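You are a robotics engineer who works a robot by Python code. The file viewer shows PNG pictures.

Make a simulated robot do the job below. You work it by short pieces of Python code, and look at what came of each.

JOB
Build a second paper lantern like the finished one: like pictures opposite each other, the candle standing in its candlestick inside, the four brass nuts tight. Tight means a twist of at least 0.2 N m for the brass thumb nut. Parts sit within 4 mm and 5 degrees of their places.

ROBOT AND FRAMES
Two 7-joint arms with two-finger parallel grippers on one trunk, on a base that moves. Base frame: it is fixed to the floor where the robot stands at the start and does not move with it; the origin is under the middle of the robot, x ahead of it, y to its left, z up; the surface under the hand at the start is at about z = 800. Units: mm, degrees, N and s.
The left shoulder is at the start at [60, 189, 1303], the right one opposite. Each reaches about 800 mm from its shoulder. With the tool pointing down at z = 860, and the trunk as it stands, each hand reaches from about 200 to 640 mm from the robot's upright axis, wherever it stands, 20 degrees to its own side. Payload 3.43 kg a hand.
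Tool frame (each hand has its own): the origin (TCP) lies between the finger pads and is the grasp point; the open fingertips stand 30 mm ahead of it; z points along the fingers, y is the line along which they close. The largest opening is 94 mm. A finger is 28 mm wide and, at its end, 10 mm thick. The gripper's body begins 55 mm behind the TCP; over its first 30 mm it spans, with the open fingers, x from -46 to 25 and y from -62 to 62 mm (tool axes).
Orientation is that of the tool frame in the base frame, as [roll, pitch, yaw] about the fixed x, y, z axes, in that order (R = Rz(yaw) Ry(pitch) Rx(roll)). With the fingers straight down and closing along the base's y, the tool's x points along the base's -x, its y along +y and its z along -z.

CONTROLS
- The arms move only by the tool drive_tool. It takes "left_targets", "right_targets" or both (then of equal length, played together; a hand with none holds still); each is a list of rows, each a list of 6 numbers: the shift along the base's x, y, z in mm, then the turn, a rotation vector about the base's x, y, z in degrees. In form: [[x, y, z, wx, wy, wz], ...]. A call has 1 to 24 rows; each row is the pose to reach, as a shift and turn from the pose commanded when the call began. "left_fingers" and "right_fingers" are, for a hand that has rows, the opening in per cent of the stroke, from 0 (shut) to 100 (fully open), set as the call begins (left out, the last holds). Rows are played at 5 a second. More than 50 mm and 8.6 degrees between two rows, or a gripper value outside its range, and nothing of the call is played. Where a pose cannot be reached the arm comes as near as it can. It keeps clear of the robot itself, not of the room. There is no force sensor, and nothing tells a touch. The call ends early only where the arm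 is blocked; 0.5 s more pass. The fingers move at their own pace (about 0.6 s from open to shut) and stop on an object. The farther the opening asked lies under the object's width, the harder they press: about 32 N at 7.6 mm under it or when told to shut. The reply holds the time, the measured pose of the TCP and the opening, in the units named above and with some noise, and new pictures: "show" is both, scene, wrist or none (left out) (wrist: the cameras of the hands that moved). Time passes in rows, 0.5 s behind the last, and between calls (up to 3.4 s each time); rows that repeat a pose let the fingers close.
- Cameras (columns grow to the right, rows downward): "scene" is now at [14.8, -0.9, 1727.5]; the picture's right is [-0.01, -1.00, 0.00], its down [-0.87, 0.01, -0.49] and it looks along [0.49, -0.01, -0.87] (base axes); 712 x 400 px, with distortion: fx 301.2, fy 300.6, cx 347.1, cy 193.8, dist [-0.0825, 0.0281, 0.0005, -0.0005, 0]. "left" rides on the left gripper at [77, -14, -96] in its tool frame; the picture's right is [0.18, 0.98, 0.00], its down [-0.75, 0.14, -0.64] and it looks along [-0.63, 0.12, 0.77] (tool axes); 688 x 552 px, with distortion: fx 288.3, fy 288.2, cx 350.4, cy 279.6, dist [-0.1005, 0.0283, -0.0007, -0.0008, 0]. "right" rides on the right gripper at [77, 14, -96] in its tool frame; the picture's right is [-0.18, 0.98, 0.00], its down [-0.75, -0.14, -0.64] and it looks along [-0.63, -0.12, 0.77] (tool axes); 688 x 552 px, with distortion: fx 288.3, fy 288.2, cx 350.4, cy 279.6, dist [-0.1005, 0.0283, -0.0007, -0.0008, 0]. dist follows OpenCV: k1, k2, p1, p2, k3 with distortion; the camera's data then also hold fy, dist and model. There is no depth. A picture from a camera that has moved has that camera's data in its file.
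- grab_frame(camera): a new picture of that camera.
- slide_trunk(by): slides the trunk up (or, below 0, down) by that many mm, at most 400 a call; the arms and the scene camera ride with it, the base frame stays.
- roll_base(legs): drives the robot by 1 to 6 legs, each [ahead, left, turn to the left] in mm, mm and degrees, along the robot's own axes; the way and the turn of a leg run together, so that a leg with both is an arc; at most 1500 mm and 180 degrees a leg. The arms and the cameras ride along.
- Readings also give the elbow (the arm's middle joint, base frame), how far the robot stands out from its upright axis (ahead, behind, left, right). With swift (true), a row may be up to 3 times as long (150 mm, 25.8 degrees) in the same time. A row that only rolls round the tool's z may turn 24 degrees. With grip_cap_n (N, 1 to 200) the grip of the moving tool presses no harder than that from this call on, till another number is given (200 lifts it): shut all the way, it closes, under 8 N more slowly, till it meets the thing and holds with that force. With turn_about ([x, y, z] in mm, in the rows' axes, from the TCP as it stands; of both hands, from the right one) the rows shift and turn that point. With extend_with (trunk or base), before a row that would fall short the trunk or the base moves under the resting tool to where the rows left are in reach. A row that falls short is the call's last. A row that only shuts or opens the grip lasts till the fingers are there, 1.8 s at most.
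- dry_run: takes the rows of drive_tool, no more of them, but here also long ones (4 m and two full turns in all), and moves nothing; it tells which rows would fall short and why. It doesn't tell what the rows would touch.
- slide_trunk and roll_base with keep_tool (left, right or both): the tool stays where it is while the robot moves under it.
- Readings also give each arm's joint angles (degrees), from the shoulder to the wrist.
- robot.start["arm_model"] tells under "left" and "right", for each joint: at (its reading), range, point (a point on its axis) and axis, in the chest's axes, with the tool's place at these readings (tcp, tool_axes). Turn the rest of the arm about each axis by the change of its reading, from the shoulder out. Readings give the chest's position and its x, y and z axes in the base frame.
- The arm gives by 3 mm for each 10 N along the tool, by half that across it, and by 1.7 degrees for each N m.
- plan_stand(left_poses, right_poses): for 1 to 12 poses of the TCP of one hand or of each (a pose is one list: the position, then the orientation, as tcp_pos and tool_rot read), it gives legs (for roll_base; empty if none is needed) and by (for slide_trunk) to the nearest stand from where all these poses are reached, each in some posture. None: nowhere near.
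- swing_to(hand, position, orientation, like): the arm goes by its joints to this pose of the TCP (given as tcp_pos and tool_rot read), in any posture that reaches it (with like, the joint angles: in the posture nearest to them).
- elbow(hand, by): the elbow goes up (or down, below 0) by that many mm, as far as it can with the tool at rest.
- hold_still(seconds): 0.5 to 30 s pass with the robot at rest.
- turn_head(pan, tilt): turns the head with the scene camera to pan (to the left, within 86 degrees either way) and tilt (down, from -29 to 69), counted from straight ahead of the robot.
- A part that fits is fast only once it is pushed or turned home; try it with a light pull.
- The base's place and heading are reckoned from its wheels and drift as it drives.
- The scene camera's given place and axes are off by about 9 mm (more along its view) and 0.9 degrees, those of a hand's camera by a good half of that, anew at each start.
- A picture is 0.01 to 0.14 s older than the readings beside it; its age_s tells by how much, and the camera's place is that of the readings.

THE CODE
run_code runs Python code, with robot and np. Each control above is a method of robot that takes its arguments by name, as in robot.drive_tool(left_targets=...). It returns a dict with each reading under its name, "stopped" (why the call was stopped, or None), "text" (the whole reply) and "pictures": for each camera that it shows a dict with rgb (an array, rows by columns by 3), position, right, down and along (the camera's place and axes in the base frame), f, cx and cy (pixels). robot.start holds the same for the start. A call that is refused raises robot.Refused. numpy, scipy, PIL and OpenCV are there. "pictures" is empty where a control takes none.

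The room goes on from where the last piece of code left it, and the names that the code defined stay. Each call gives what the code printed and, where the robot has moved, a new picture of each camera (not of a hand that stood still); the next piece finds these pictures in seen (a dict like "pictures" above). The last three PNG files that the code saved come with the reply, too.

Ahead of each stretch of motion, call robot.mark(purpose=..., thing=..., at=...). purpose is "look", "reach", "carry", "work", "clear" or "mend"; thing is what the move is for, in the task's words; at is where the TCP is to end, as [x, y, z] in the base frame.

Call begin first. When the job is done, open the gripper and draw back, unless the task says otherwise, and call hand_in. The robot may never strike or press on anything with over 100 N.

Request:
begin()

```text
The code runs in /workdir/runs/start0.
time_s: 0.0
left_tcp_pos: [422.7, 166.5, 1123.8]
left_tool_rot: [-179.9, -0.1, -180.0]
left_width: 93.9
left_joint angles: [-3.4, 21.7, 20.9, 106.3, 0.0, 31.2, 3.4]
left_elbow: [249.6, 177.5, 1541.9]
right_tcp_pos: [316.2, -150.7, 1158.5]
right_tool_rot: [180.0, -0.1, -180.0]
right_width: 93.8
right_joint angles: [-8.6, 4.4, 19.4, 130.2, 0.0, 26.0, 8.6]
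right_elbow: [166.5, -173.0, 1592.1]
trunk travel left (down, up): [-875.0, 115.0]
robot x, y, heading: [-3.1, -2.4, 0.0]
stands out: [468.0, 230.0, 258.0, 263.0]
chest position: [1.4, -0.4, 1302.7]
chest axes: [[1.0, 0.0, -0.0013], [0.0, 1.0, 0.0], [0.0013, 0.0, 1.0]]
head pan, tilt: [-0.8, 60.3]
at 0 s; pictures: scene, right, left
```

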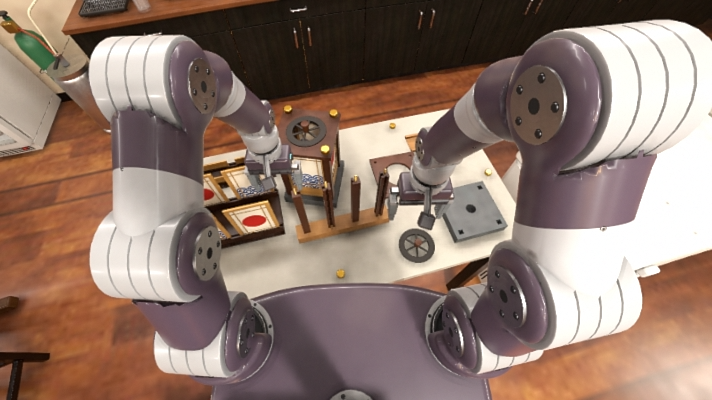

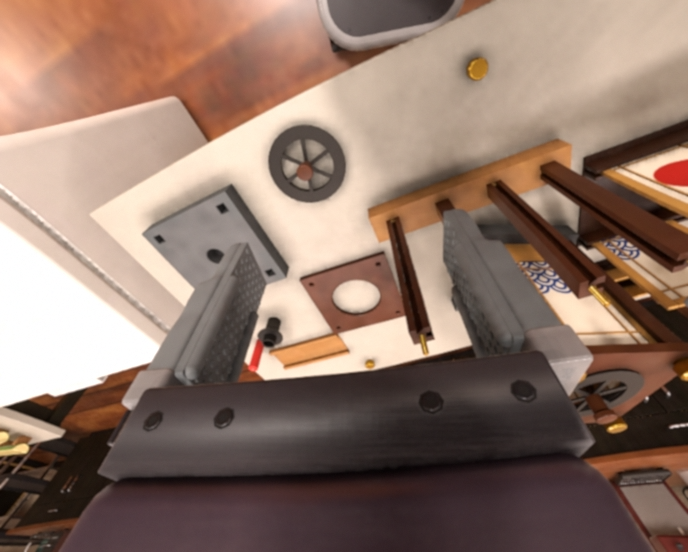

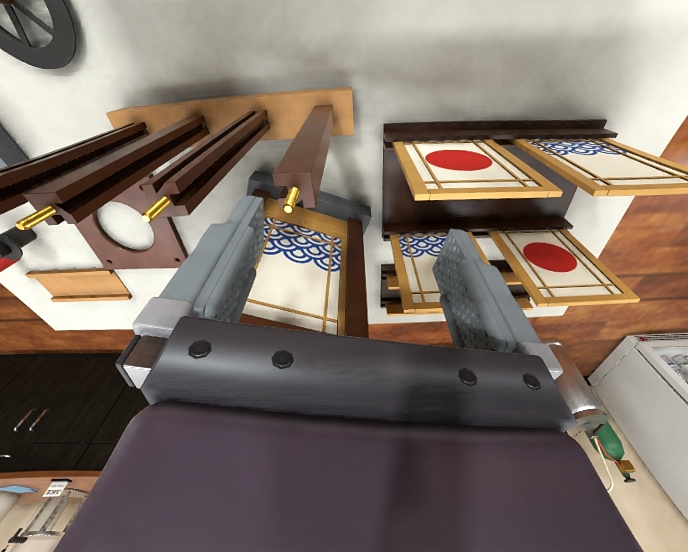

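```python
import numpy as np, cv2, json
from PIL import Image
S=robot.start
print(S.keys())
print(S['text'] if 'text' in S else '')
print(json.dumps(S['arm_model'],default=lambda o: np.asarray(o).tolist()))
for k,p in S['pictures'].items():
    print(k,{a:(b if a!='rgb' else b.shape) for a,b in p.items()})
def save(p,name,box=None,s=2):
    im=p['rgb'] if isinstance(p,dict) else p
    if box: im=im[box[1]:box[3],box[0]:box[2]]
    im=cv2.resize(im,None,fx=s,fy=s,interpolation=cv2.INTER_CUBIC)
    Image.fromarray(im).save(name)
save(S['pictures']['scene'],'a.png',(180,80,530,300),4)
save(S['pictures']['right'],'b.png',None,2)
save(S['pictures']['left'],'c.png',None,2)
```

```text
dict_keys(['stopped', 'text', 'time_s', 'left_tcp_pos', 'left_tool_rot', 'left_width', 'left_joint angles', 'left_elbow', 'right_tcp_pos', 'right_tool_rot', 'right_width', 'right_joint angles', 'right_elbow', 'trunk travel left (down, up)', 'robot x, y, heading', 'stands out', 'chest position', 'chest axes', 'head pan, tilt', 'pictures', 'arm_model'])
time_s: 0.0
left_tcp_pos: [422.7, 166.5, 1123.8]
left_tool_rot: [-179.9, -0.1, -180.0]
left_width: 93.9
left_joint angles: [-3.4, 21.7, 20.9, 106.3, 0.0, 31.2, 3.4]
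left_elbow: [249.6, 177.5, 1541.9]
right_tcp_pos: [316.2, -150.7, 1158.5]
right_tool_rot: [180.0, -0.1, -180.0]
right_width: 93.8
right_joint angles: [-8.6, 4.4, 19.4, 130.2, 0.0, 26.0, 8.6]
right_elbow: [166.5, -173.0, 1592.1]
trunk travel left (down, up): [-875.0, 115.0]
robot x, y, heading: [-3.1, -2.4, 0.0]
stands out: [468.0, 230.0, 258.0, 263.0]
chest position: [1.4, -0.4, 1302.7]
chest axes: [[1.0, 0.0, -0.0013], [0.0, 1.0, 0.0], [0.0013, 0.0, 1.0]]
head pan, tilt: [-0.8, 60.3]
{"left": {"at": [-3.44, 21.67, 20.87, 106.25, -0.01, 31.2, 3.44], "range": [[-129.0, 129.0], [-18.0, 155.0], [-26.0, 95.0], [2.0, 147.0], [-164.0, 164.0], [-115.0, 55.0], [-172.0, 172.0]], "point": [[58.5, 188.8, -99.5], [58.3, 188.8, 0.5], [116.7, 185.3, 148.1], [249.2, 177.3, 241.8], [323.6, 172.8, 185.8], [419.0, 167.1, 28.6], [419.1, 167.1, -41.4]], "axis": [[-0.0013, 0.0, 1.0], [0.06, 0.9982, 0.0001], [0.06, 0.9982, 0.0001], [0.06, 0.9982, 0.0001], [-0.5183, 0.0311, 0.8546], [0.0601, 0.9982, 0.0002], [-0.0014, -0.0001, 1.0]], "slides": [false, false, false, false, false, false, false], "tcp": [419.3, 167.1, -176.4], "tool_axes": [[-1.0, 0.0001, -0.0014], [0.0001, 1.0, 0.0001], [0.0014, 0.0001, -1.0]]}, "right": {"at": [-8.62, 4.38, 19.36, 130.21, -0.01, 26.04, 8.62], "range": [[-129.0, 129.0], [-18.0, 155.0], [-26.0, 95.0], [2.0, 147.0], [-164.0, 164.0], [-115.0, 55.0], [-172.0, 172.0]], "point": [[58.5, -188.9, -99.5], [58.3, -188.9, 0.5], [70.1, -187.1, 158.8], [164.5, -172.7, 290.3], [233.0, -162.4, 227.8], [313.1, -150.3, 62.7], [313.2, -150.3, -7.3]], "axis": [[0.0013, 0.0, -1.0], [-0.1498, 0.9887, -0.0002], [-0.1498, 0.9887, -0.0002], [-0.1498, 0.9887, -0.0002], [0.4354, 0.0658, -0.8978], [-0.1499, 0.9887, -0.0002], [0.0015, 0.0, -1.0]], "slides": [false, false, false, false, false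, false, false], "tcp": [313.4, -150.3, -142.3], "tool_axes": [[-1.0, -0.0001, -0.0015], [-0.0001, 1.0, 0.0], [0.0015, 0.0, -1.0]]}}
scene {'position': array([ 1.4800e+01, -9.0000e-01,  1.7275e+03]), 'right': array([-1.360e-02, -9.999e-01,  1.000e-04]), 'down': array([-0.8695,  0.0118, -0.4938]), 'along': array([ 0.4938, -0.0067, -0.8696]), 'f': 301.2, 'cx': 347.1, 'cy': 193.8, 'fy': 300.6, 'dist': array([-0.0825,  0.0281,  0.0005, -0.0005,  0.    ]), 'model': 'radial', 'age_s': 0.102, 'rgb': (400, 712, 3)}
right {'position': array([ 240.3, -136.1, 1256.2]), 'right': array([ 0.1845,  0.9828, -0.0011]), 'down': array([ 0.7545, -0.1409,  0.641 ]), 'along': array([ 0.6299, -0.1192, -0.7674]), 'f': 288.3, 'cx': 350.4, 'cy': 279.6, 'fy': 288.2, 'dist': array([-0.1005,  0.0283, -0.0007, -0.0008,  0.    ]), 'model': 'radial', 'age_s': 0.08, 'rgb': (552, 688, 3)}
left {'position': array([ 346.4,  153.1, 1222.1]), 'right': array([-1.835e-01,  9.830e-01, -6.000e-04]), 'down': array([0.7542, 0.1411, 0.6413]), 'along': array([ 0.6305,  0.1172, -0.7673]), 'f': 288.3, 'cx': 350.4, 'cy': 279.6, 'fy': 288.2, 'dist': array([-0.1005,  0.0283, -0.0007, -0.0008,  0.    ]), 'model': 'radial', 'age_s': 0.105, 'rgb': (552, 688, 3)}
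at 0 s; pictures: a.png, b.png, c.png
```

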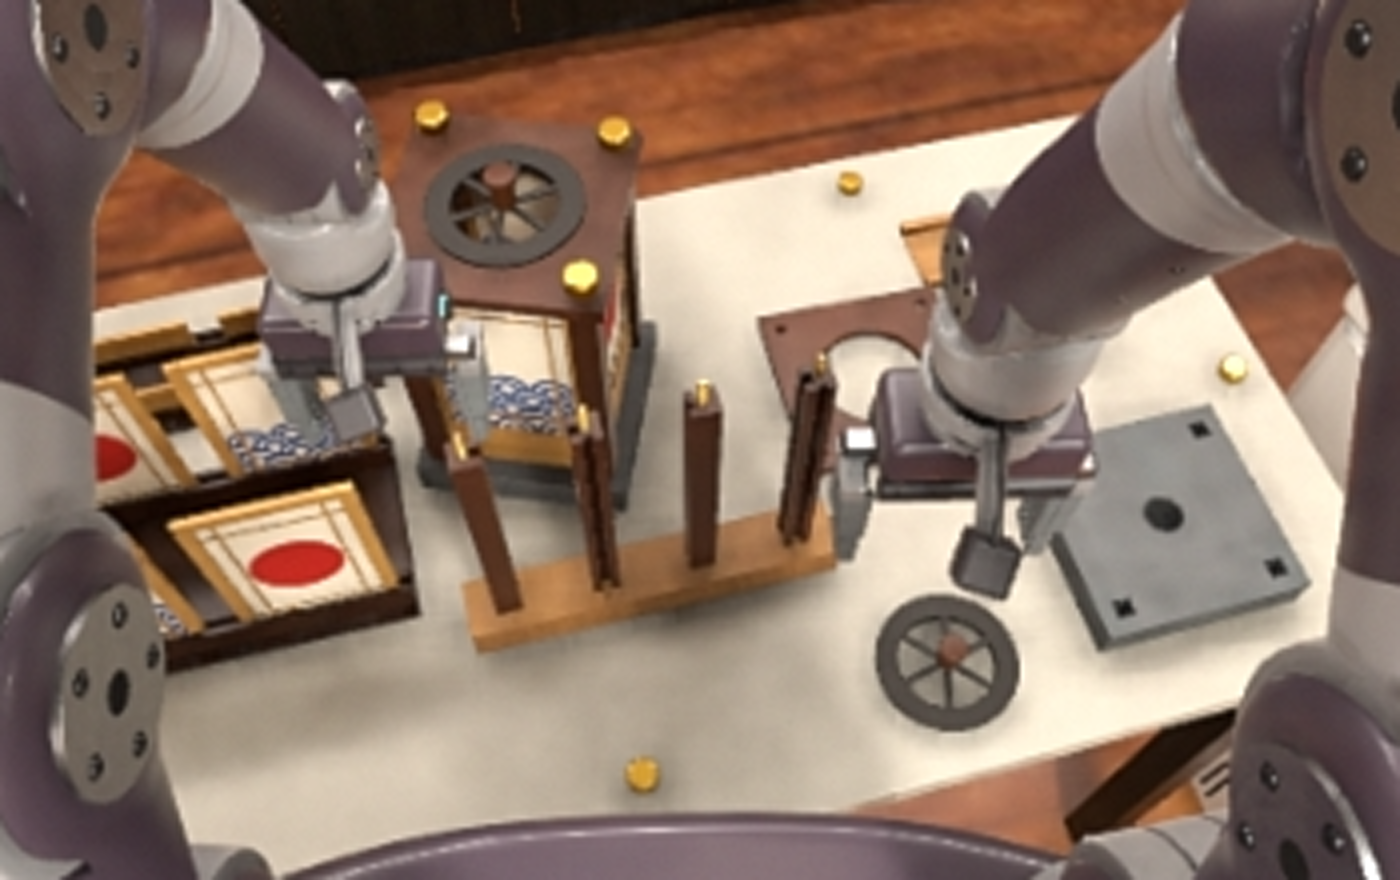

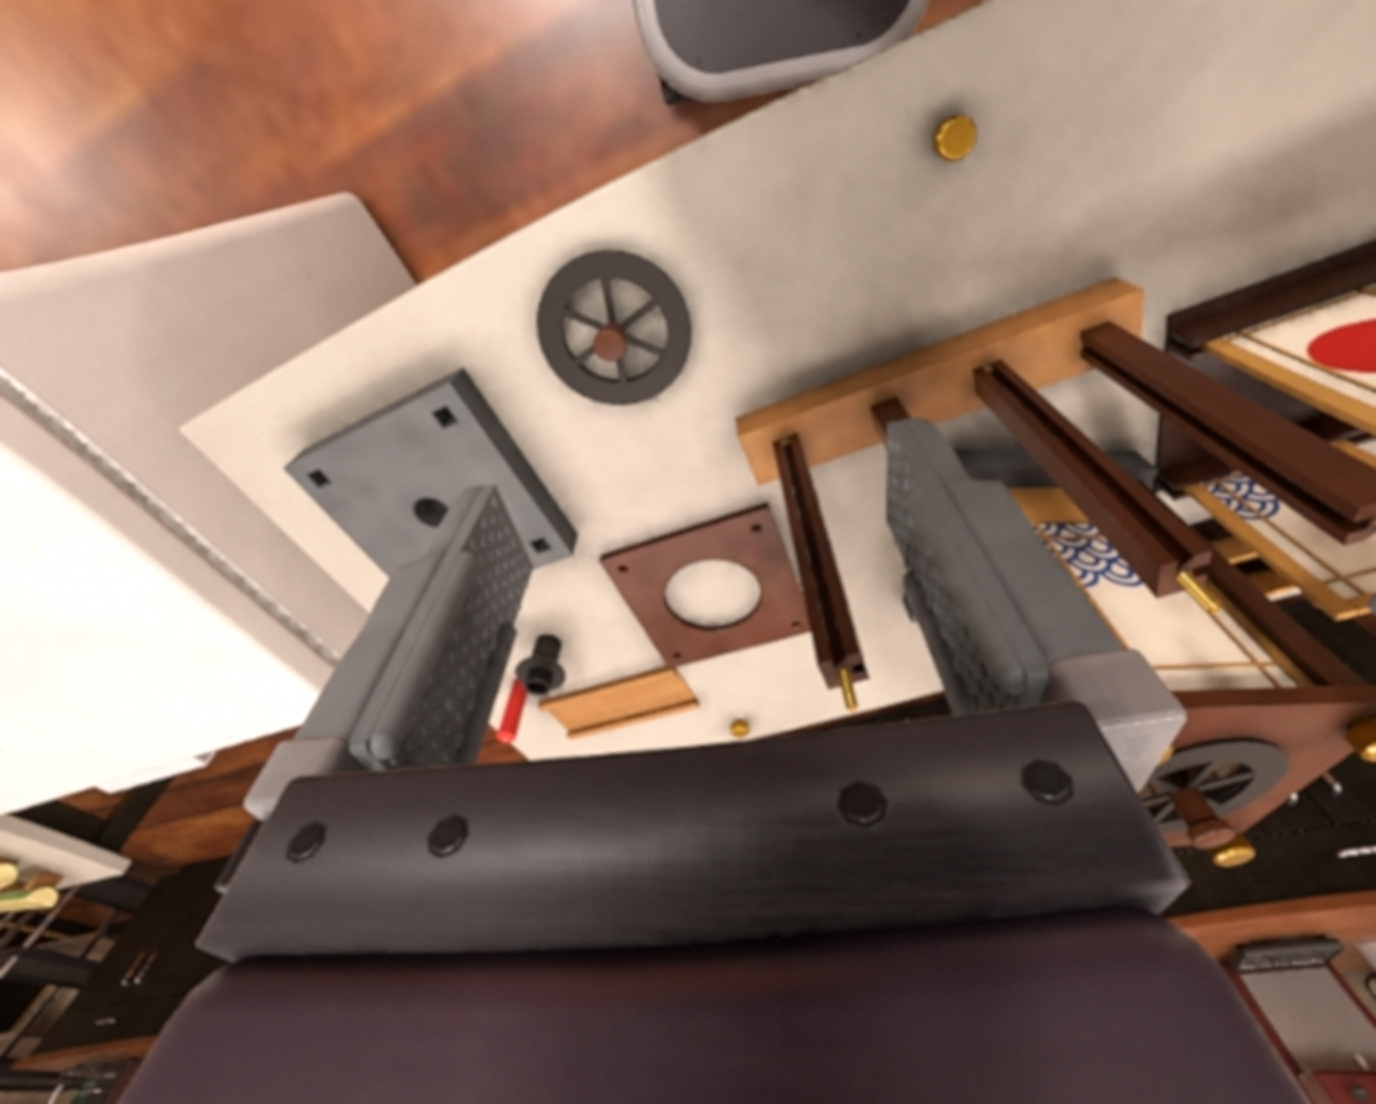

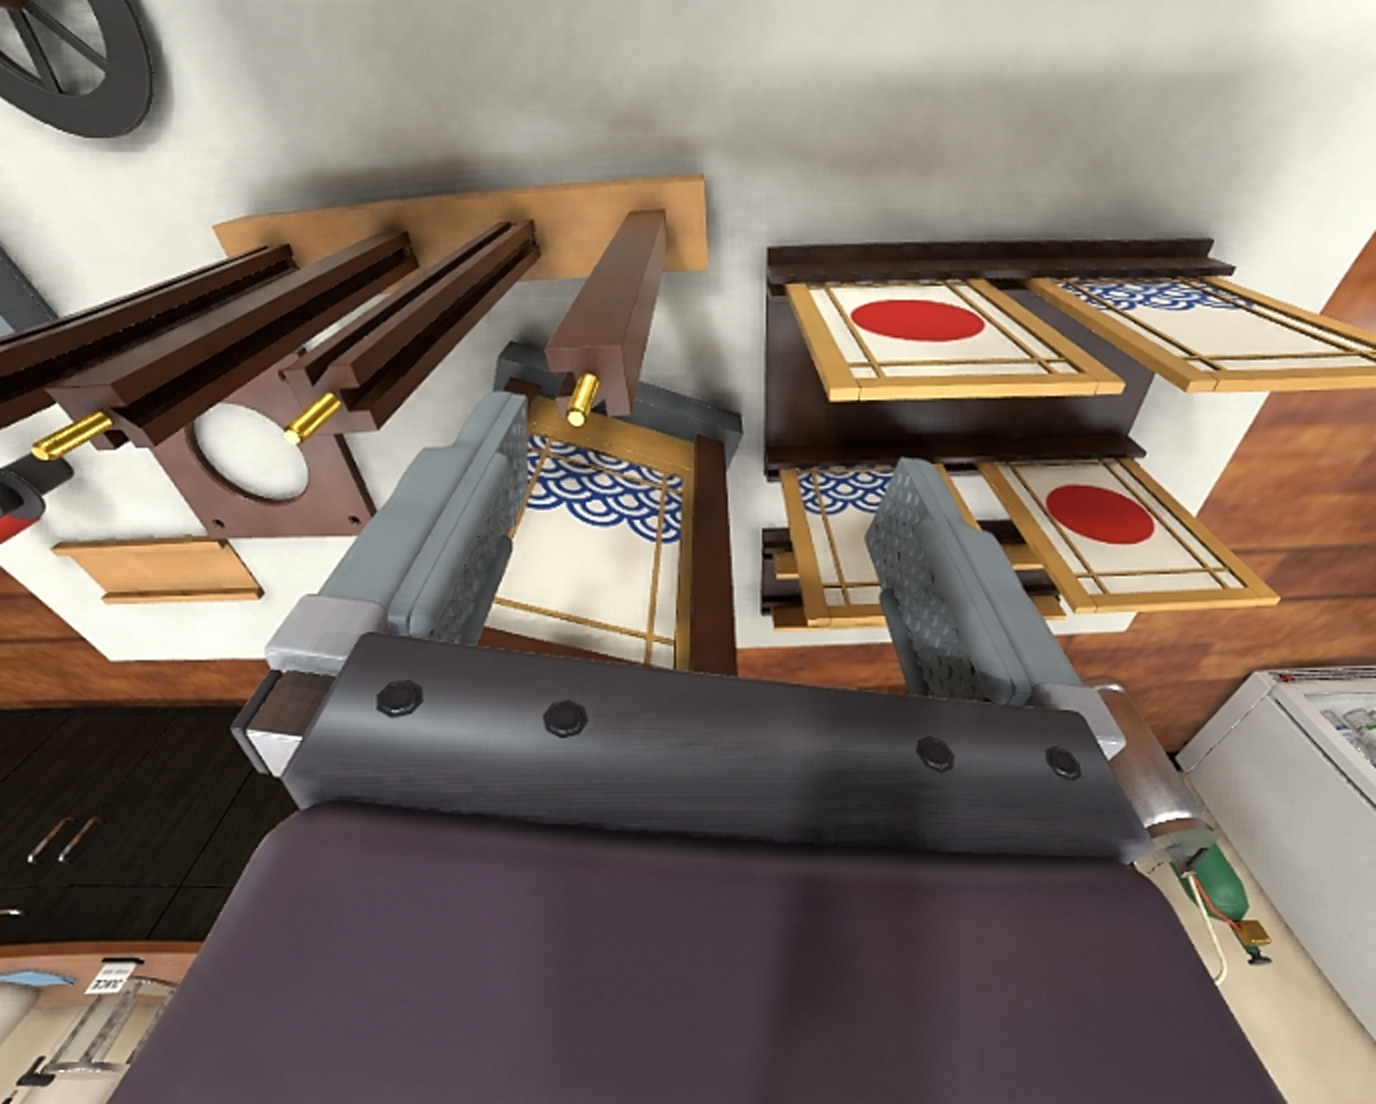

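```python
from scipy.spatial.transform import Rotation as Rot
np.set_printoptions(precision=2,suppress=True,linewidth=160)
def K_of(p): return np.array([[p['f'],0,p['cx']],[0,p['fy'],p['cy']],[0,0,1.]])
def Rc(p): 
    M=np.array([p['right'],p['down'],p['along']]).T
    u,s,vt=np.linalg.svd(M); return u@vt
def ray(p,uv):
    uv=np.array(uv,float).reshape(-1,1,2)
    n=cv2.undistortPointsIter(uv,K_of(p),np.array(p['dist']),None,None,(3,100,1e-9)).reshape(-1,2)
    d=np.c_[n,np.ones(len(n))]@Rc(p).T
    return d/np.linalg.norm(d,axis=1,keepdims=True)
def onz(p,uv,z):
    d=ray(p,uv); o=np.array(p['position'])
    return (o+d*((z-o[2])/d[:,2])[:,None]).squeeze()
def proj(p,X):
    X=np.array(X,float).reshape(-1,3)
    c=(X-p['position'])@Rc(p)
    uv,_=cv2.projectPoints(c,np.zeros(3),np.zeros(3),K_of(p),np.array(p['dist']))
    return uv.reshape(-1,2).squeeze()
def tri(obs):
    A=np.zeros((3,3));b=np.zeros(3)
    for p,uv in obs:
        d=ray(p,uv)[0];M=np.eye(3)-np.outer(d,d);A+=M;b+=M@p['position']
    X=np.linalg.solve(A,b)
    return X,[np.round(proj(p,X)-uv,1) for p,uv in obs]
r=robot.grab_frame(camera='scene'); print(r.keys(), r['pictures'].keys()); print(r['text'])
def grab(cam,n=6):
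    ps=[robot.grab_frame(camera=cam) for i in range(n)]
    p=dict(ps[-1]['pictures'][cam])
    p['rgb']=np.mean([q['pictures'][cam]['rgb'].astype(float) for q in ps],0).round().astype(np.uint8)
    for k in ['position','right','down','along']:
        p[k]=np.mean([q['pictures'][cam][k] for q in ps],0)
    p['all']=[{k:v for k,v in q.items() if k not in('pictures','text')} for q in ps]
    return p
V={}
V['s0']=grab('scene');V['r0']=grab('right');V['l0']=grab('left')
print(V['r0']['all'])
def crop(p,name,box,s=None,grid=20,gam=1.0,pts=None):
    im=(p['rgb'] if isinstance(p,dict) else p)
    x0,y0,x1,y1=[int(round(v)) for v in box]
    x0=max(x0,0);y0=max(y0,0);x1=min(x1,im.shape[1]);y1=min(y1,im.shape[0])
    if s is None: s=max(1,int(min(1400/(x1-x0),1100/(y1-y0))))
    c=cv2.resize(im[y0:y1,x0:x1],None,fx=s,fy=s,interpolation=cv2.INTER_CUBIC)
    if gam!=1: c=(255*(c/255.)**gam).astype(np.uint8)
    c=np.ascontiguousarray(c)
    if grid:
        for x in range((x0//grid+1)*grid,x1,grid):
            X=int((x-x0+.5)*s);cv2.line(c,(X,0),(X,8),(0,255,255),1);cv2.putText(c,str(x),(X-12,20),0,0.4,(0,255,255),1)
        for y in range((y0//grid+1)*grid,y1,grid):
            Y=int((y-y0+.5)*s);cv2.line(c,(0,Y),(8,Y),(0,255,255),1);cv2.putText(c,str(y),(10,Y+4),0,0.4,(0,255,255),1)
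    if pts is not None:
        for u,v in np.array(pts).reshape(-1,2):
            cv2.drawMarker(c,(int((u-x0+.5)*s),int((v-y0+.5)*s)),(0,255,0),cv2.MARKER_CROSS,9,1)
    Image.fromarray(c).save(name); print(name,'origin',x0,y0,'scale',s)
crop(V['s0'],'a.png',(190,90,360,260),6,gam=0.7)
crop(V['r0'],'b.png',(130,170,450,400),4,gam=0.8)
crop(V['l0'],'c.png',(360,100,688,330),4,gam=0.6)
```

```text
dict_keys(['stopped', 'text', 'taken', 'pictures']) dict_keys(['scene'])
taken
[{'stopped': None, 'taken': ''}, {'stopped': None, 'taken': ''}, {'stopped': None, 'taken': ''}, {'stopped': None, 'taken': ''}, {'stopped': None, 'taken': ''}, {'stopped': None, 'taken': ''}]
a.png origin 190 90 scale 6
b.png origin 130 170 scale 4
c.png origin 360 100 scale 4
at 0 s; pictures: a.png, b.png, c.png
```

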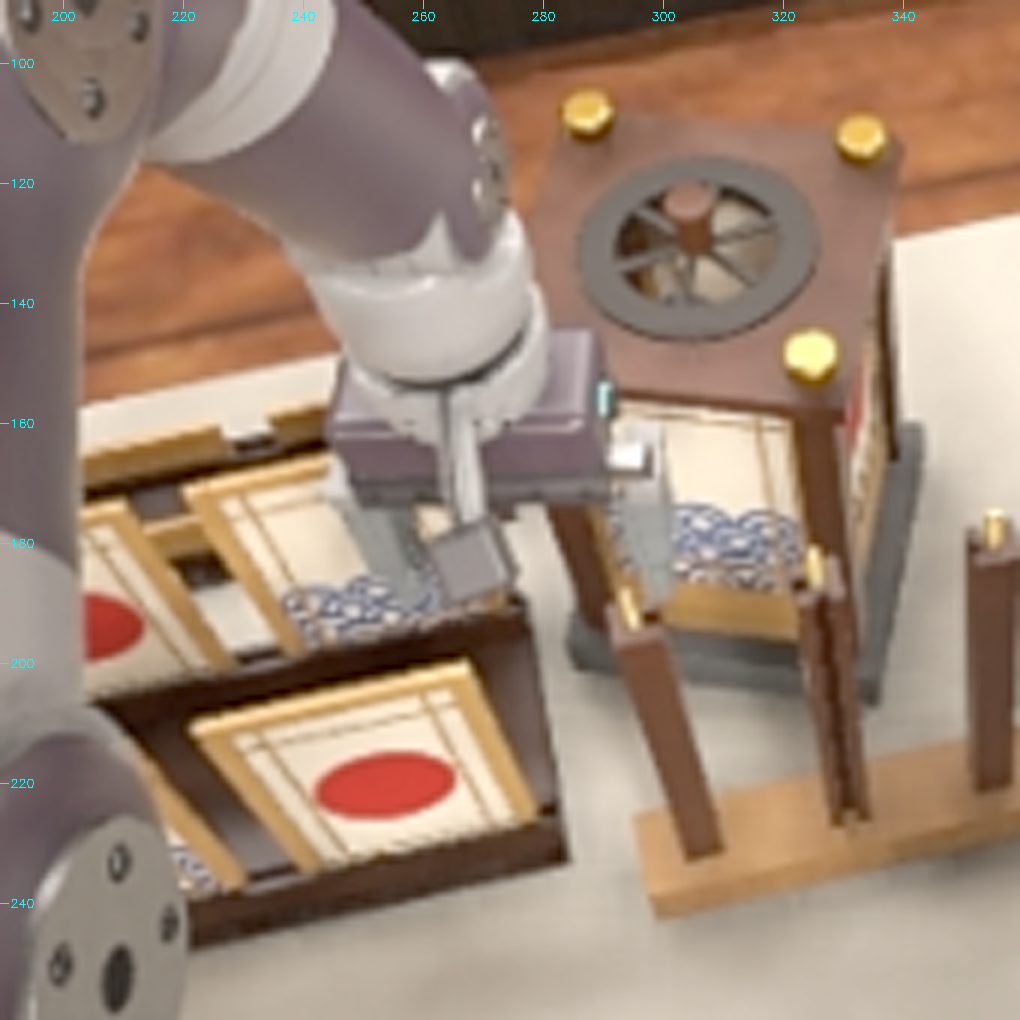

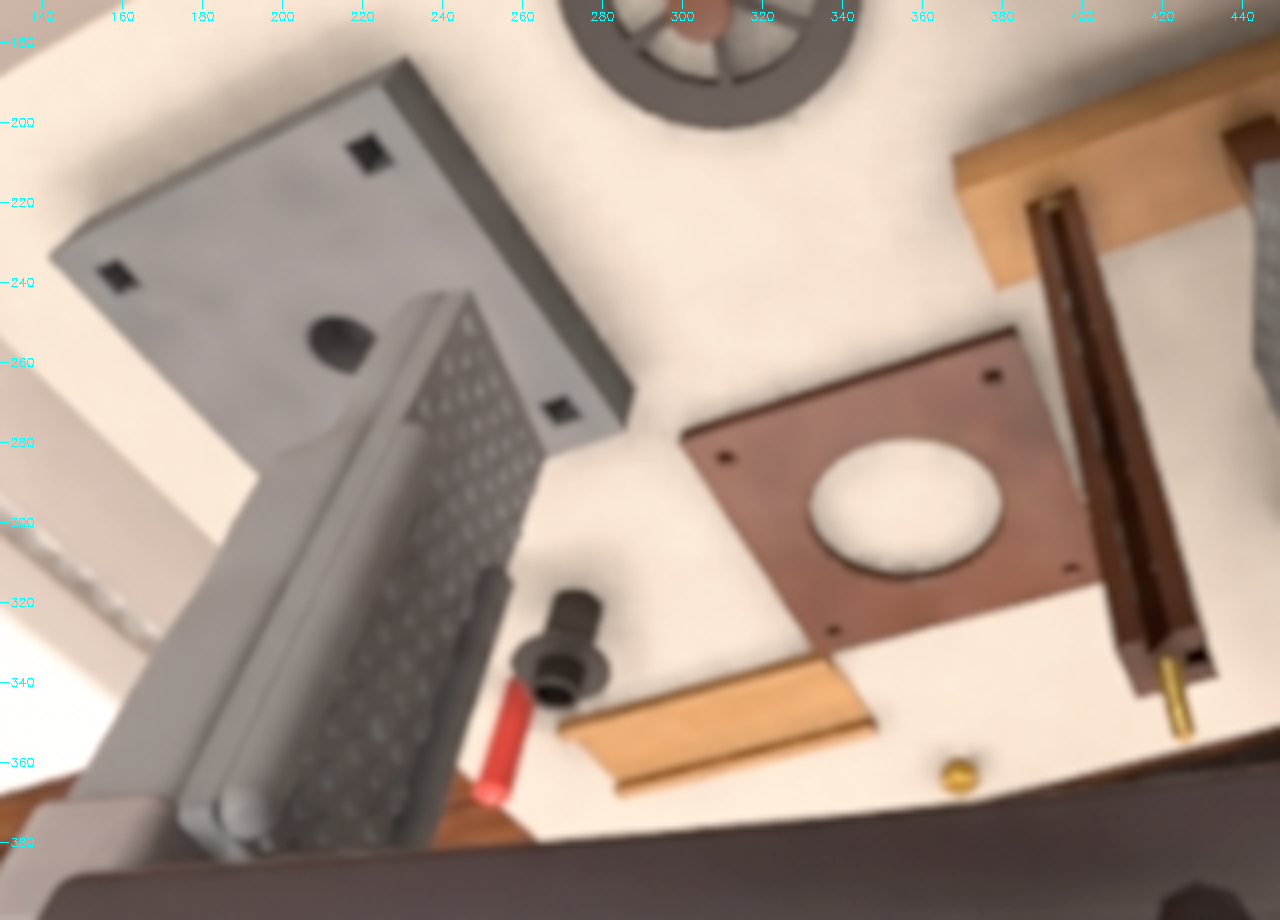

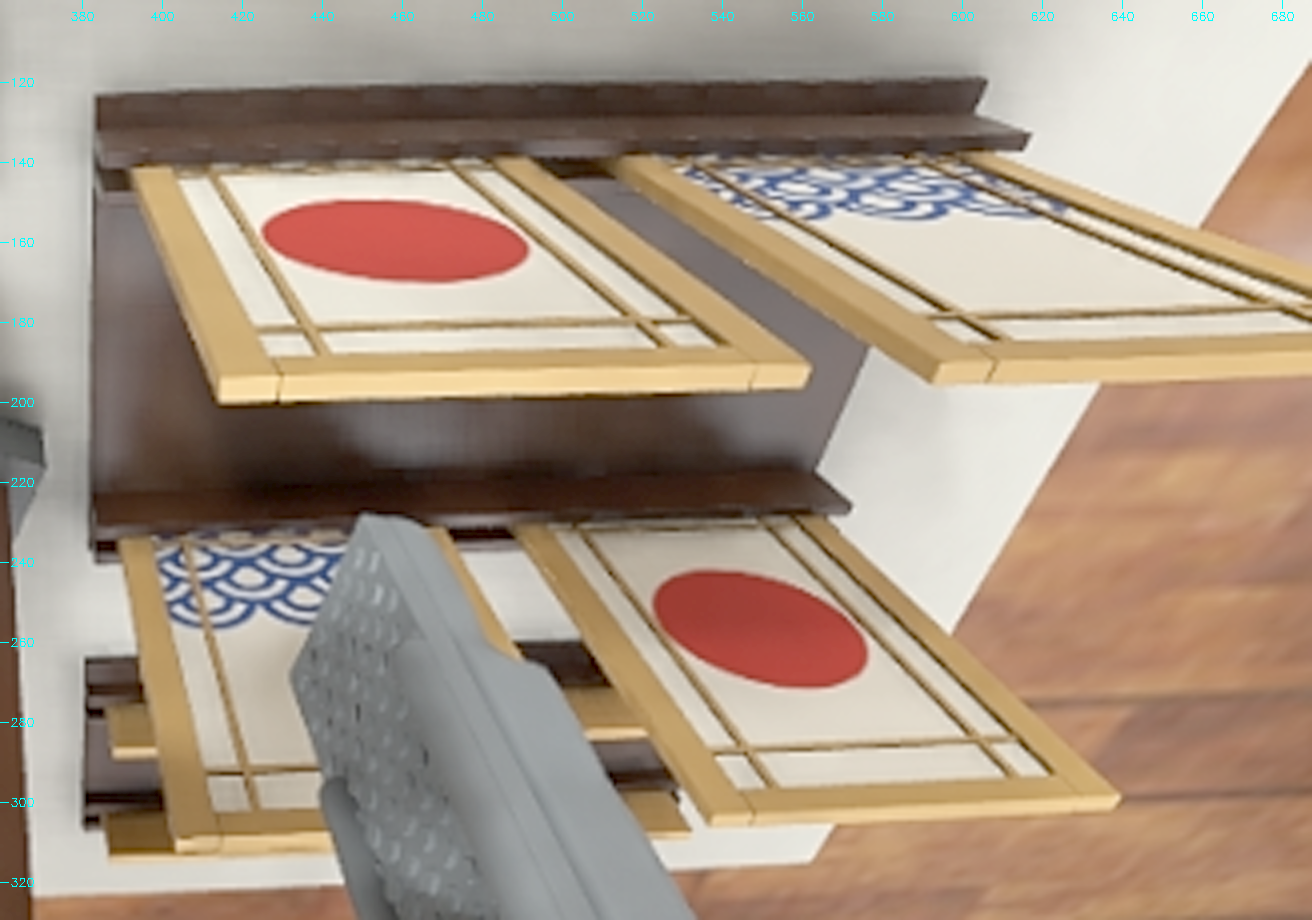

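```python
s0,r0,l0=V['s0'],V['r0'],V['l0']
def sc(x,y): return (180+x/4-.375,80+y/4-.375)
def h2(x,y): return (x/2-.25,y/2-.25)
items={
'nutA':[(s0,sc(642,775)),(r0,h2(955,138))],
'nutB':[(s0,sc(850,183)),(r0,h2(739,728))],
'lidknob':[(s0,sc(953,650)),(r0,h2(608,344))],
'sock1':[(s0,sc(1124,607)),(r0,h2(445,416))],
'sock2':[(s0,sc(1275,567)),(r0,h2(318,478))],
'basehole':[(s0,sc(1163,514)),(r0,h2(430,512))],
'stud4':[(s0,sc(822,355)),(r0,h2(852,706))],
'stud2':[(s0,sc(583,408)),(r0,h2(1213,607)),(l0,h2(293,436))],
'stud1':[(s0,sc(457,436)),(l0,h2(575,418))],
'stud3':[(s0,sc(703,385)),(l0,h2(42,452))],
'platehole':[(s0,sc(780,329)),(r0,h2(795,624)),(l0,h2(354,520))],
'modelknob':[(s0,sc(499,178)),(r0,h2(1212,835))],
'modelnutFR':[(s0,sc(614,130)),(r0,h2(1233,853))],
'p1tr':[(s0,sc(349,484)),(l0,h2(831,394))],
'p1tl':[(s0,sc(168,524)),(l0,h2(1124,386))],
'tray':[(s0,sc(903,231)),(r0,h2(697,703)),(l0,h2(261,597))],
}
for k,o in items.items(): print(k,*tri(o))
print('base',onz(r0,[(142,233),(224,191),(286,276)],825))
print('socks',onz(s0,[sc(1124,607),sc(1275,567),sc(1200,429)],825))
print('nutC',onz(s0,sc(1233,368),810))
print('plate',onz(r0,[(300,279),(384,253),(336,333),(311,284),(377.5,263),(338,327),(397,311)],806))
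print('cstick',onz(r0,[(273,322)],800), 'candle',onz(r0,[(260,343)],800))
print('table',onz(r0,[h2(180,430),h2(985,0),h2(528,760),h2(940,695)],800),onz(l0,[h2(108,660),h2(1130,632),h2(1376,230)],800))
print('rails',onz(l0,[(387,286),(387,311),(532,307),(521,282)],845))
print('model base',onz(s0,[sc(420,460),sc(625,490),sc(655,325)],825))
crop(V['l0'],'a.png',(0,80,370,340),4,gam=0.6)
crop(V['r0'],'b.png',(420,120,688,450),3,gam=0.6)
crop(V['s0'],'c.png',(340,100,530,280),6,gam=0.8)
```

```text
nutA [274.44  23.57 789.26] [array([-1.9, -4.2]), array([ -4.9, -10.2])]
nutB [ 782.53 -187.33  890.33] [array([ 2.5, -0.6]), array([ 3.9, -1.6])]
lidknob [ 488.63 -322.11  447.16] [array([-1. , -0.4]), array([-1.7, -0.4])]
sock1 [ 396.4  -383.13  815.65] [array([ 0.4, -3.2]), array([-0.7, -6.5])]
sock2 [ 412.49 -497.97  853.13] [array([-0.3, -3. ]), array([-2. , -5.6])]
basehole [ 439.94 -391.51  895.78] [array([-1.1, -2.7]), array([-3.6, -5.1])]
stud4 [ 437.25 -106.31 1115.83] [array([ 2.4, -1.5]), array([ 6.5, -5.5])]
stud2 [ 432.87   51.21 1084.51] [array([-1. , -5.6]), array([ -0.5, -13.6]), array([-9.6, -7.2])]
stud1 [ 423.4   131.03 1056.1 ] [array([ 0.6, -3.3]), array([  4.4, -13.8])]
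stud3 [ 449.47  -27.31 1075.63] [array([-0.4, -3.7]), array([ -1.5, -16.7])]
platehole [ 697.74 -113.71  805.92] [array([-0.2, -4.9]), array([ 1.8, -7.9]), array([-4.6, -1.8])]
modelknob [ 588.91   97.78 1121.65] [array([ 3.3, -3.7]), array([ 8.1, -9.1])]
modelnutFR [ 546.4    39.52 1170.21] [array([-5.2,  7. ]), array([-12.3,  20.4])]
p1tr [481.79 259.01 868.9 ] [array([-1.5, -0.4]), array([-3.6, -1.6])]
p1tl [399.48 352.51 980.02] [array([-1.7, -3.1]), array([ -2.9, -10.7])]
tray [ 823.88 -245.21  801.54] [array([-0.4, -5.2]), array([ 2.5, -7.1]), array([-6.2, -2.6])]
base [[ 418.51 -550.8   825.  ]
 [ 377.63 -366.15  825.  ]
 [ 562.36 -324.05  825.  ]]
socks [[ 381.35 -375.76  825.  ]
 [ 414.4  -512.04  825.  ]
 [ 549.33 -478.67  825.  ]]
nutC [ 624.05 -534.13  810.  ]
plate [[ 589.38 -306.62  806.  ]
 [ 556.98 -131.36  806.  ]
 [ 768.86 -271.27  806.  ]
 [ 606.5  -288.15  806.  ]
 [ 578.13 -146.46  806.  ]
 [ 748.16 -261.82  806.  ]
 [ 719.48 -119.97  806.  ]]
cstick [ 710.09 -411.93  800.  ] candle [ 781.08 -474.71  800.  ]
table [[ 373.3  -651.29  800.  ]
 [ 218.11   40.33  800.  ]
 [ 951.49 -534.05  800.  ]
 [ 901.47   59.91  800.  ]] [[ 987.64 -472.54  800.  ]
 [ 709.21  715.38  800.  ]
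 [ 318.48  619.6   800.  ]]
rails [[658.83 275.98 845.  ]
 [719.34 292.56 845.  ]
 [659.77 569.11 845.  ]
 [606.07 510.16 845.  ]]
model base [[526.93 207.75 825.  ]
 [495.24  30.61 825.  ]
 [667.01   3.89 825.  ]]
a.png origin 0 80 scale 4
b.png origin 420 120 scale 3
c.png origin 340 100 scale 6
at 0 s; pictures: a.png, b.png, c.png
```

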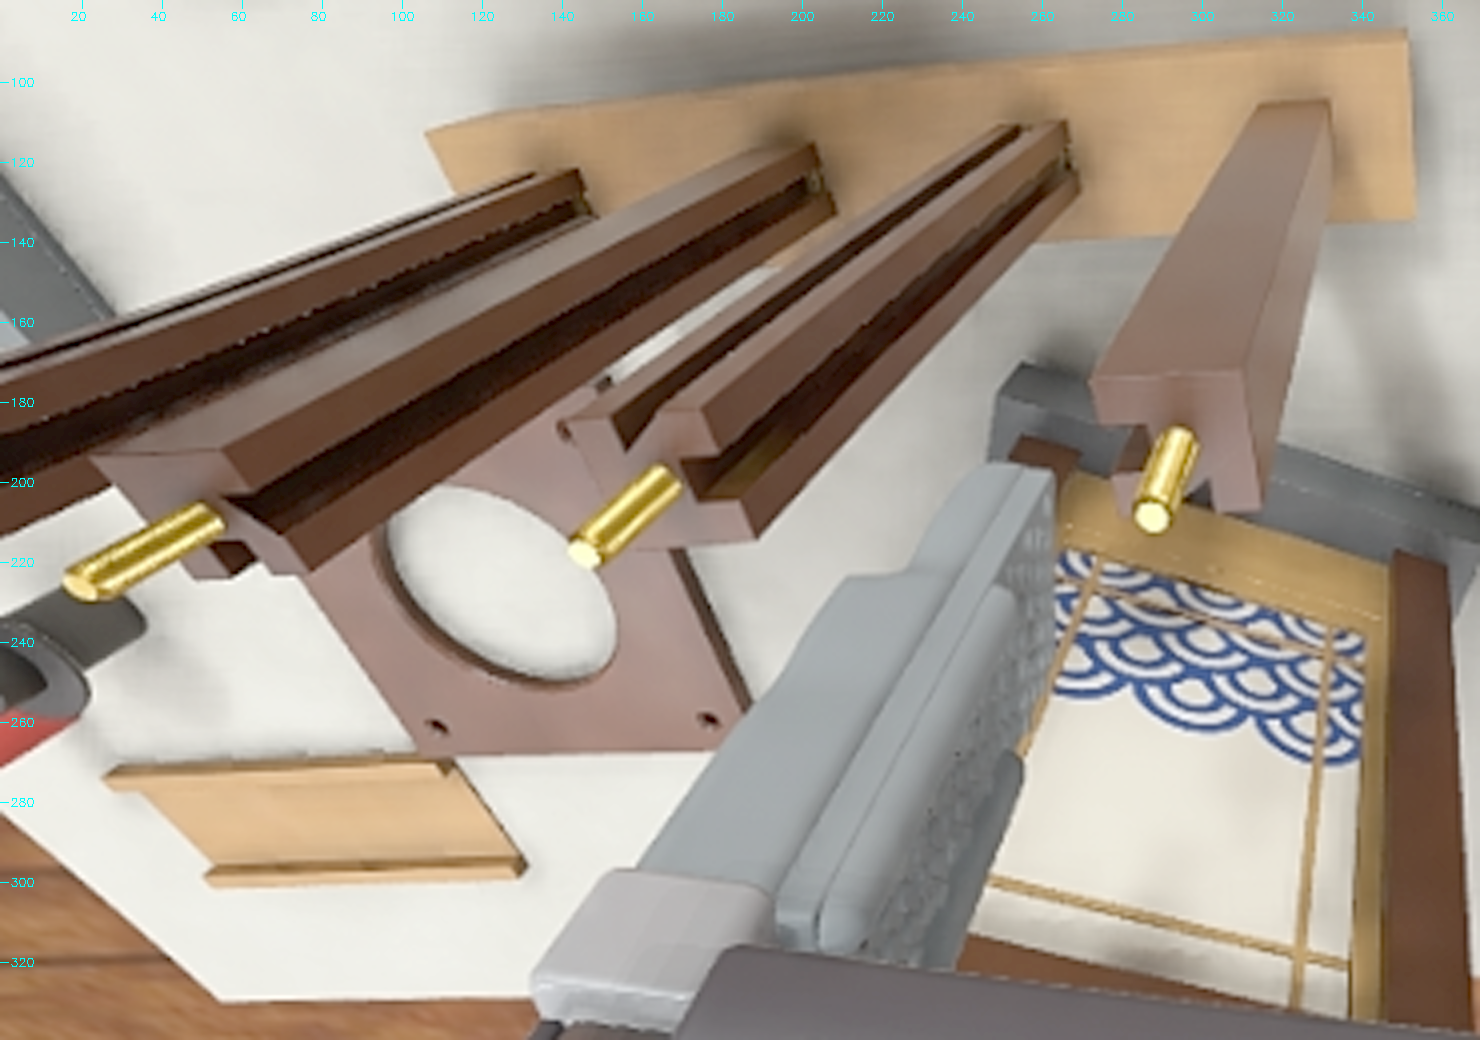

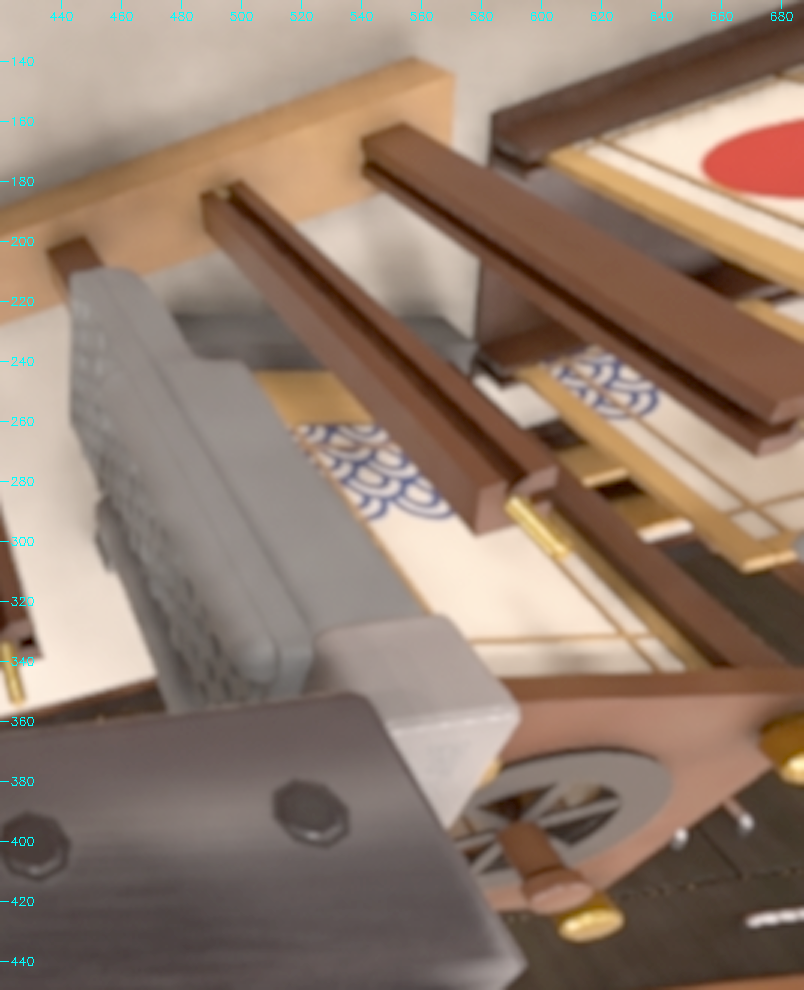

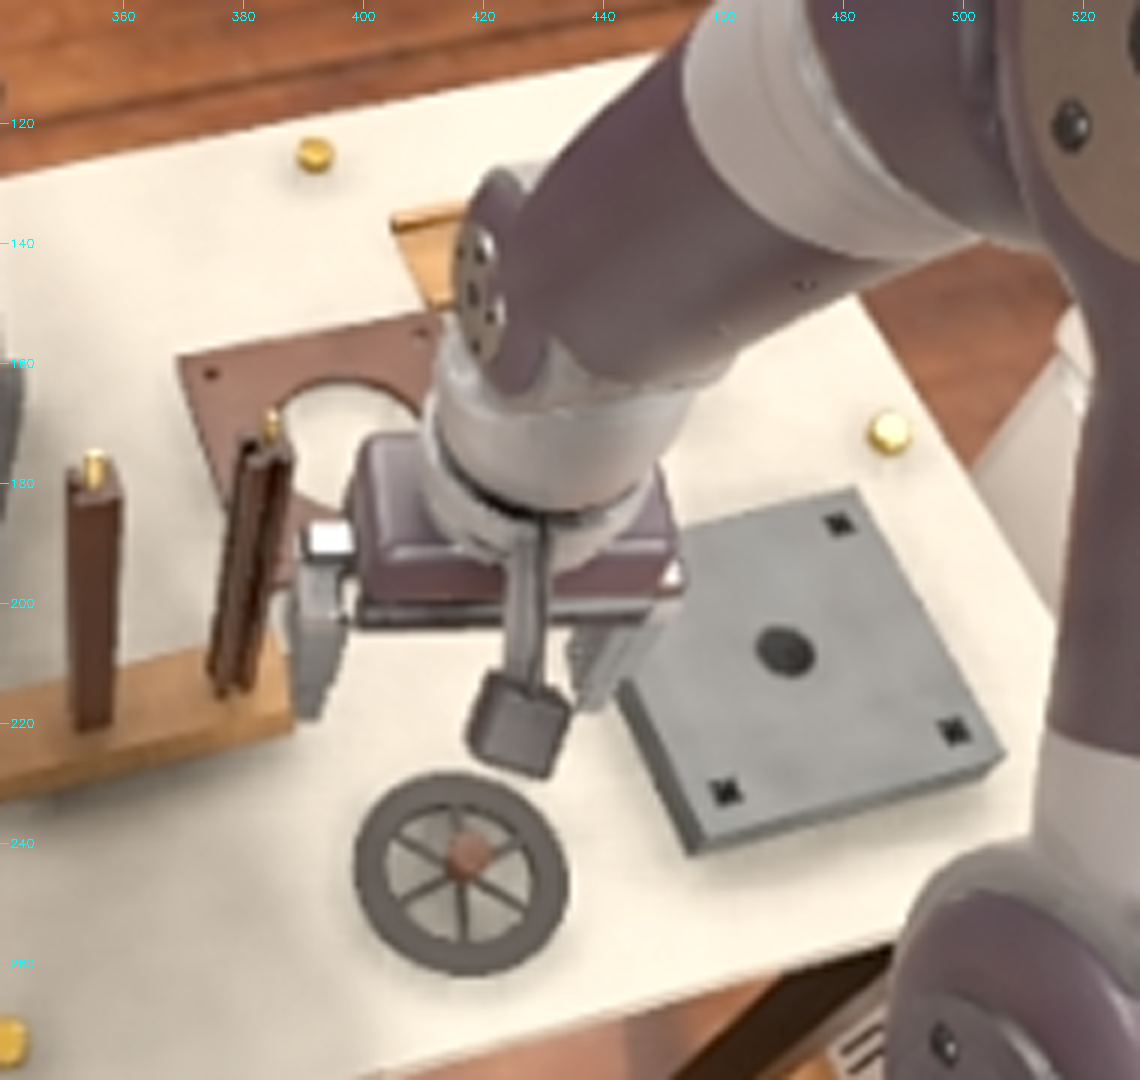

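```python
for z in (0,100,200,300,500,700):
    print(z,onz(r0,[(318,0),(330,38),(350,51),(430,32),(463,0)],z).round().tolist())
print('leg',onz(s0,[(447,286),(470,262),(490,258)],0),onz(s0,[(470,262),(490,258)],760))
print('chest',[onz(s0,[(350,284),(250,298),(450,294)],z).round().tolist() for z in (1250,1300,1350)])
print([robot.grab_frame(camera='right')['pictures']['right']['position'] for i in range(3)])
crop(r0,'a.png',(0,0,500,230),3,gam=0.8)
crop(s0,'b.png',(400,120,712,330),4,gam=0.7)
print([m for m in dir(robot) if not m.startswith('_')])
```

```text
0 [[80.0, -215.0, 0.0], [187.0, -199.0, 0.0], [237.0, -138.0, 0.0], [231.0, 144.0, 0.0], [164.0, 254.0, 0.0]]
100 [[93.0, -208.0, 100.0], [191.0, -194.0, 100.0], [237.0, -138.0, 100.0], [231.0, 122.0, 100.0], [170.0, 223.0, 100.0]]
200 [[106.0, -202.0, 200.0], [195.0, -189.0, 200.0], [237.0, -138.0, 200.0], [232.0, 99.0, 200.0], [176.0, 192.0, 200.0]]
300 [[119.0, -196.0, 300.0], [200.0, -184.0, 300.0], [238.0, -137.0, 300.0], [233.0, 77.0, 300.0], [182.0, 161.0, 300.0]]
500 [[144.0, -183.0, 500.0], [208.0, -174.0, 500.0], [238.0, -137.0, 500.0], [234.0, 32.0, 500.0], [194.0, 99.0, 500.0]]
700 [[170.0, -171.0, 700.0], [217.0, -164.0, 700.0], [239.0, -137.0, 700.0], [236.0, -12.0, 700.0], [206.0, 37.0, 700.0]]
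leg [[ 383.11 -575.26    0.  ]
 [ 519.72 -737.49    0.  ]
 [ 540.8  -865.43    0.  ]] [[ 297.58 -413.43  760.  ]
 [ 309.39 -485.09  760.  ]]
chest [[[123.0, -7.0, 1250.0], [103.0, 148.0, 1250.0], [104.0, -162.0, 1250.0]], [[112.0, -6.0, 1300.0], [93.0, 132.0, 1300.0], [95.0, -145.0, 1300.0]], [[100.0, -6.0, 1350.0], [84.0, 117.0, 1350.0], [85.0, -129.0, 1350.0]]]
[array([ 240.3, -136.1, 1256.2]), array([ 240.3, -136.1, 1256.2]), array([ 240.3, -136.1, 1256.2])]
a.png origin 0 0 scale 3
b.png origin 400 120 scale 4
['Refused', 'start']
at 0 s; pictures: a.png, b.png
```

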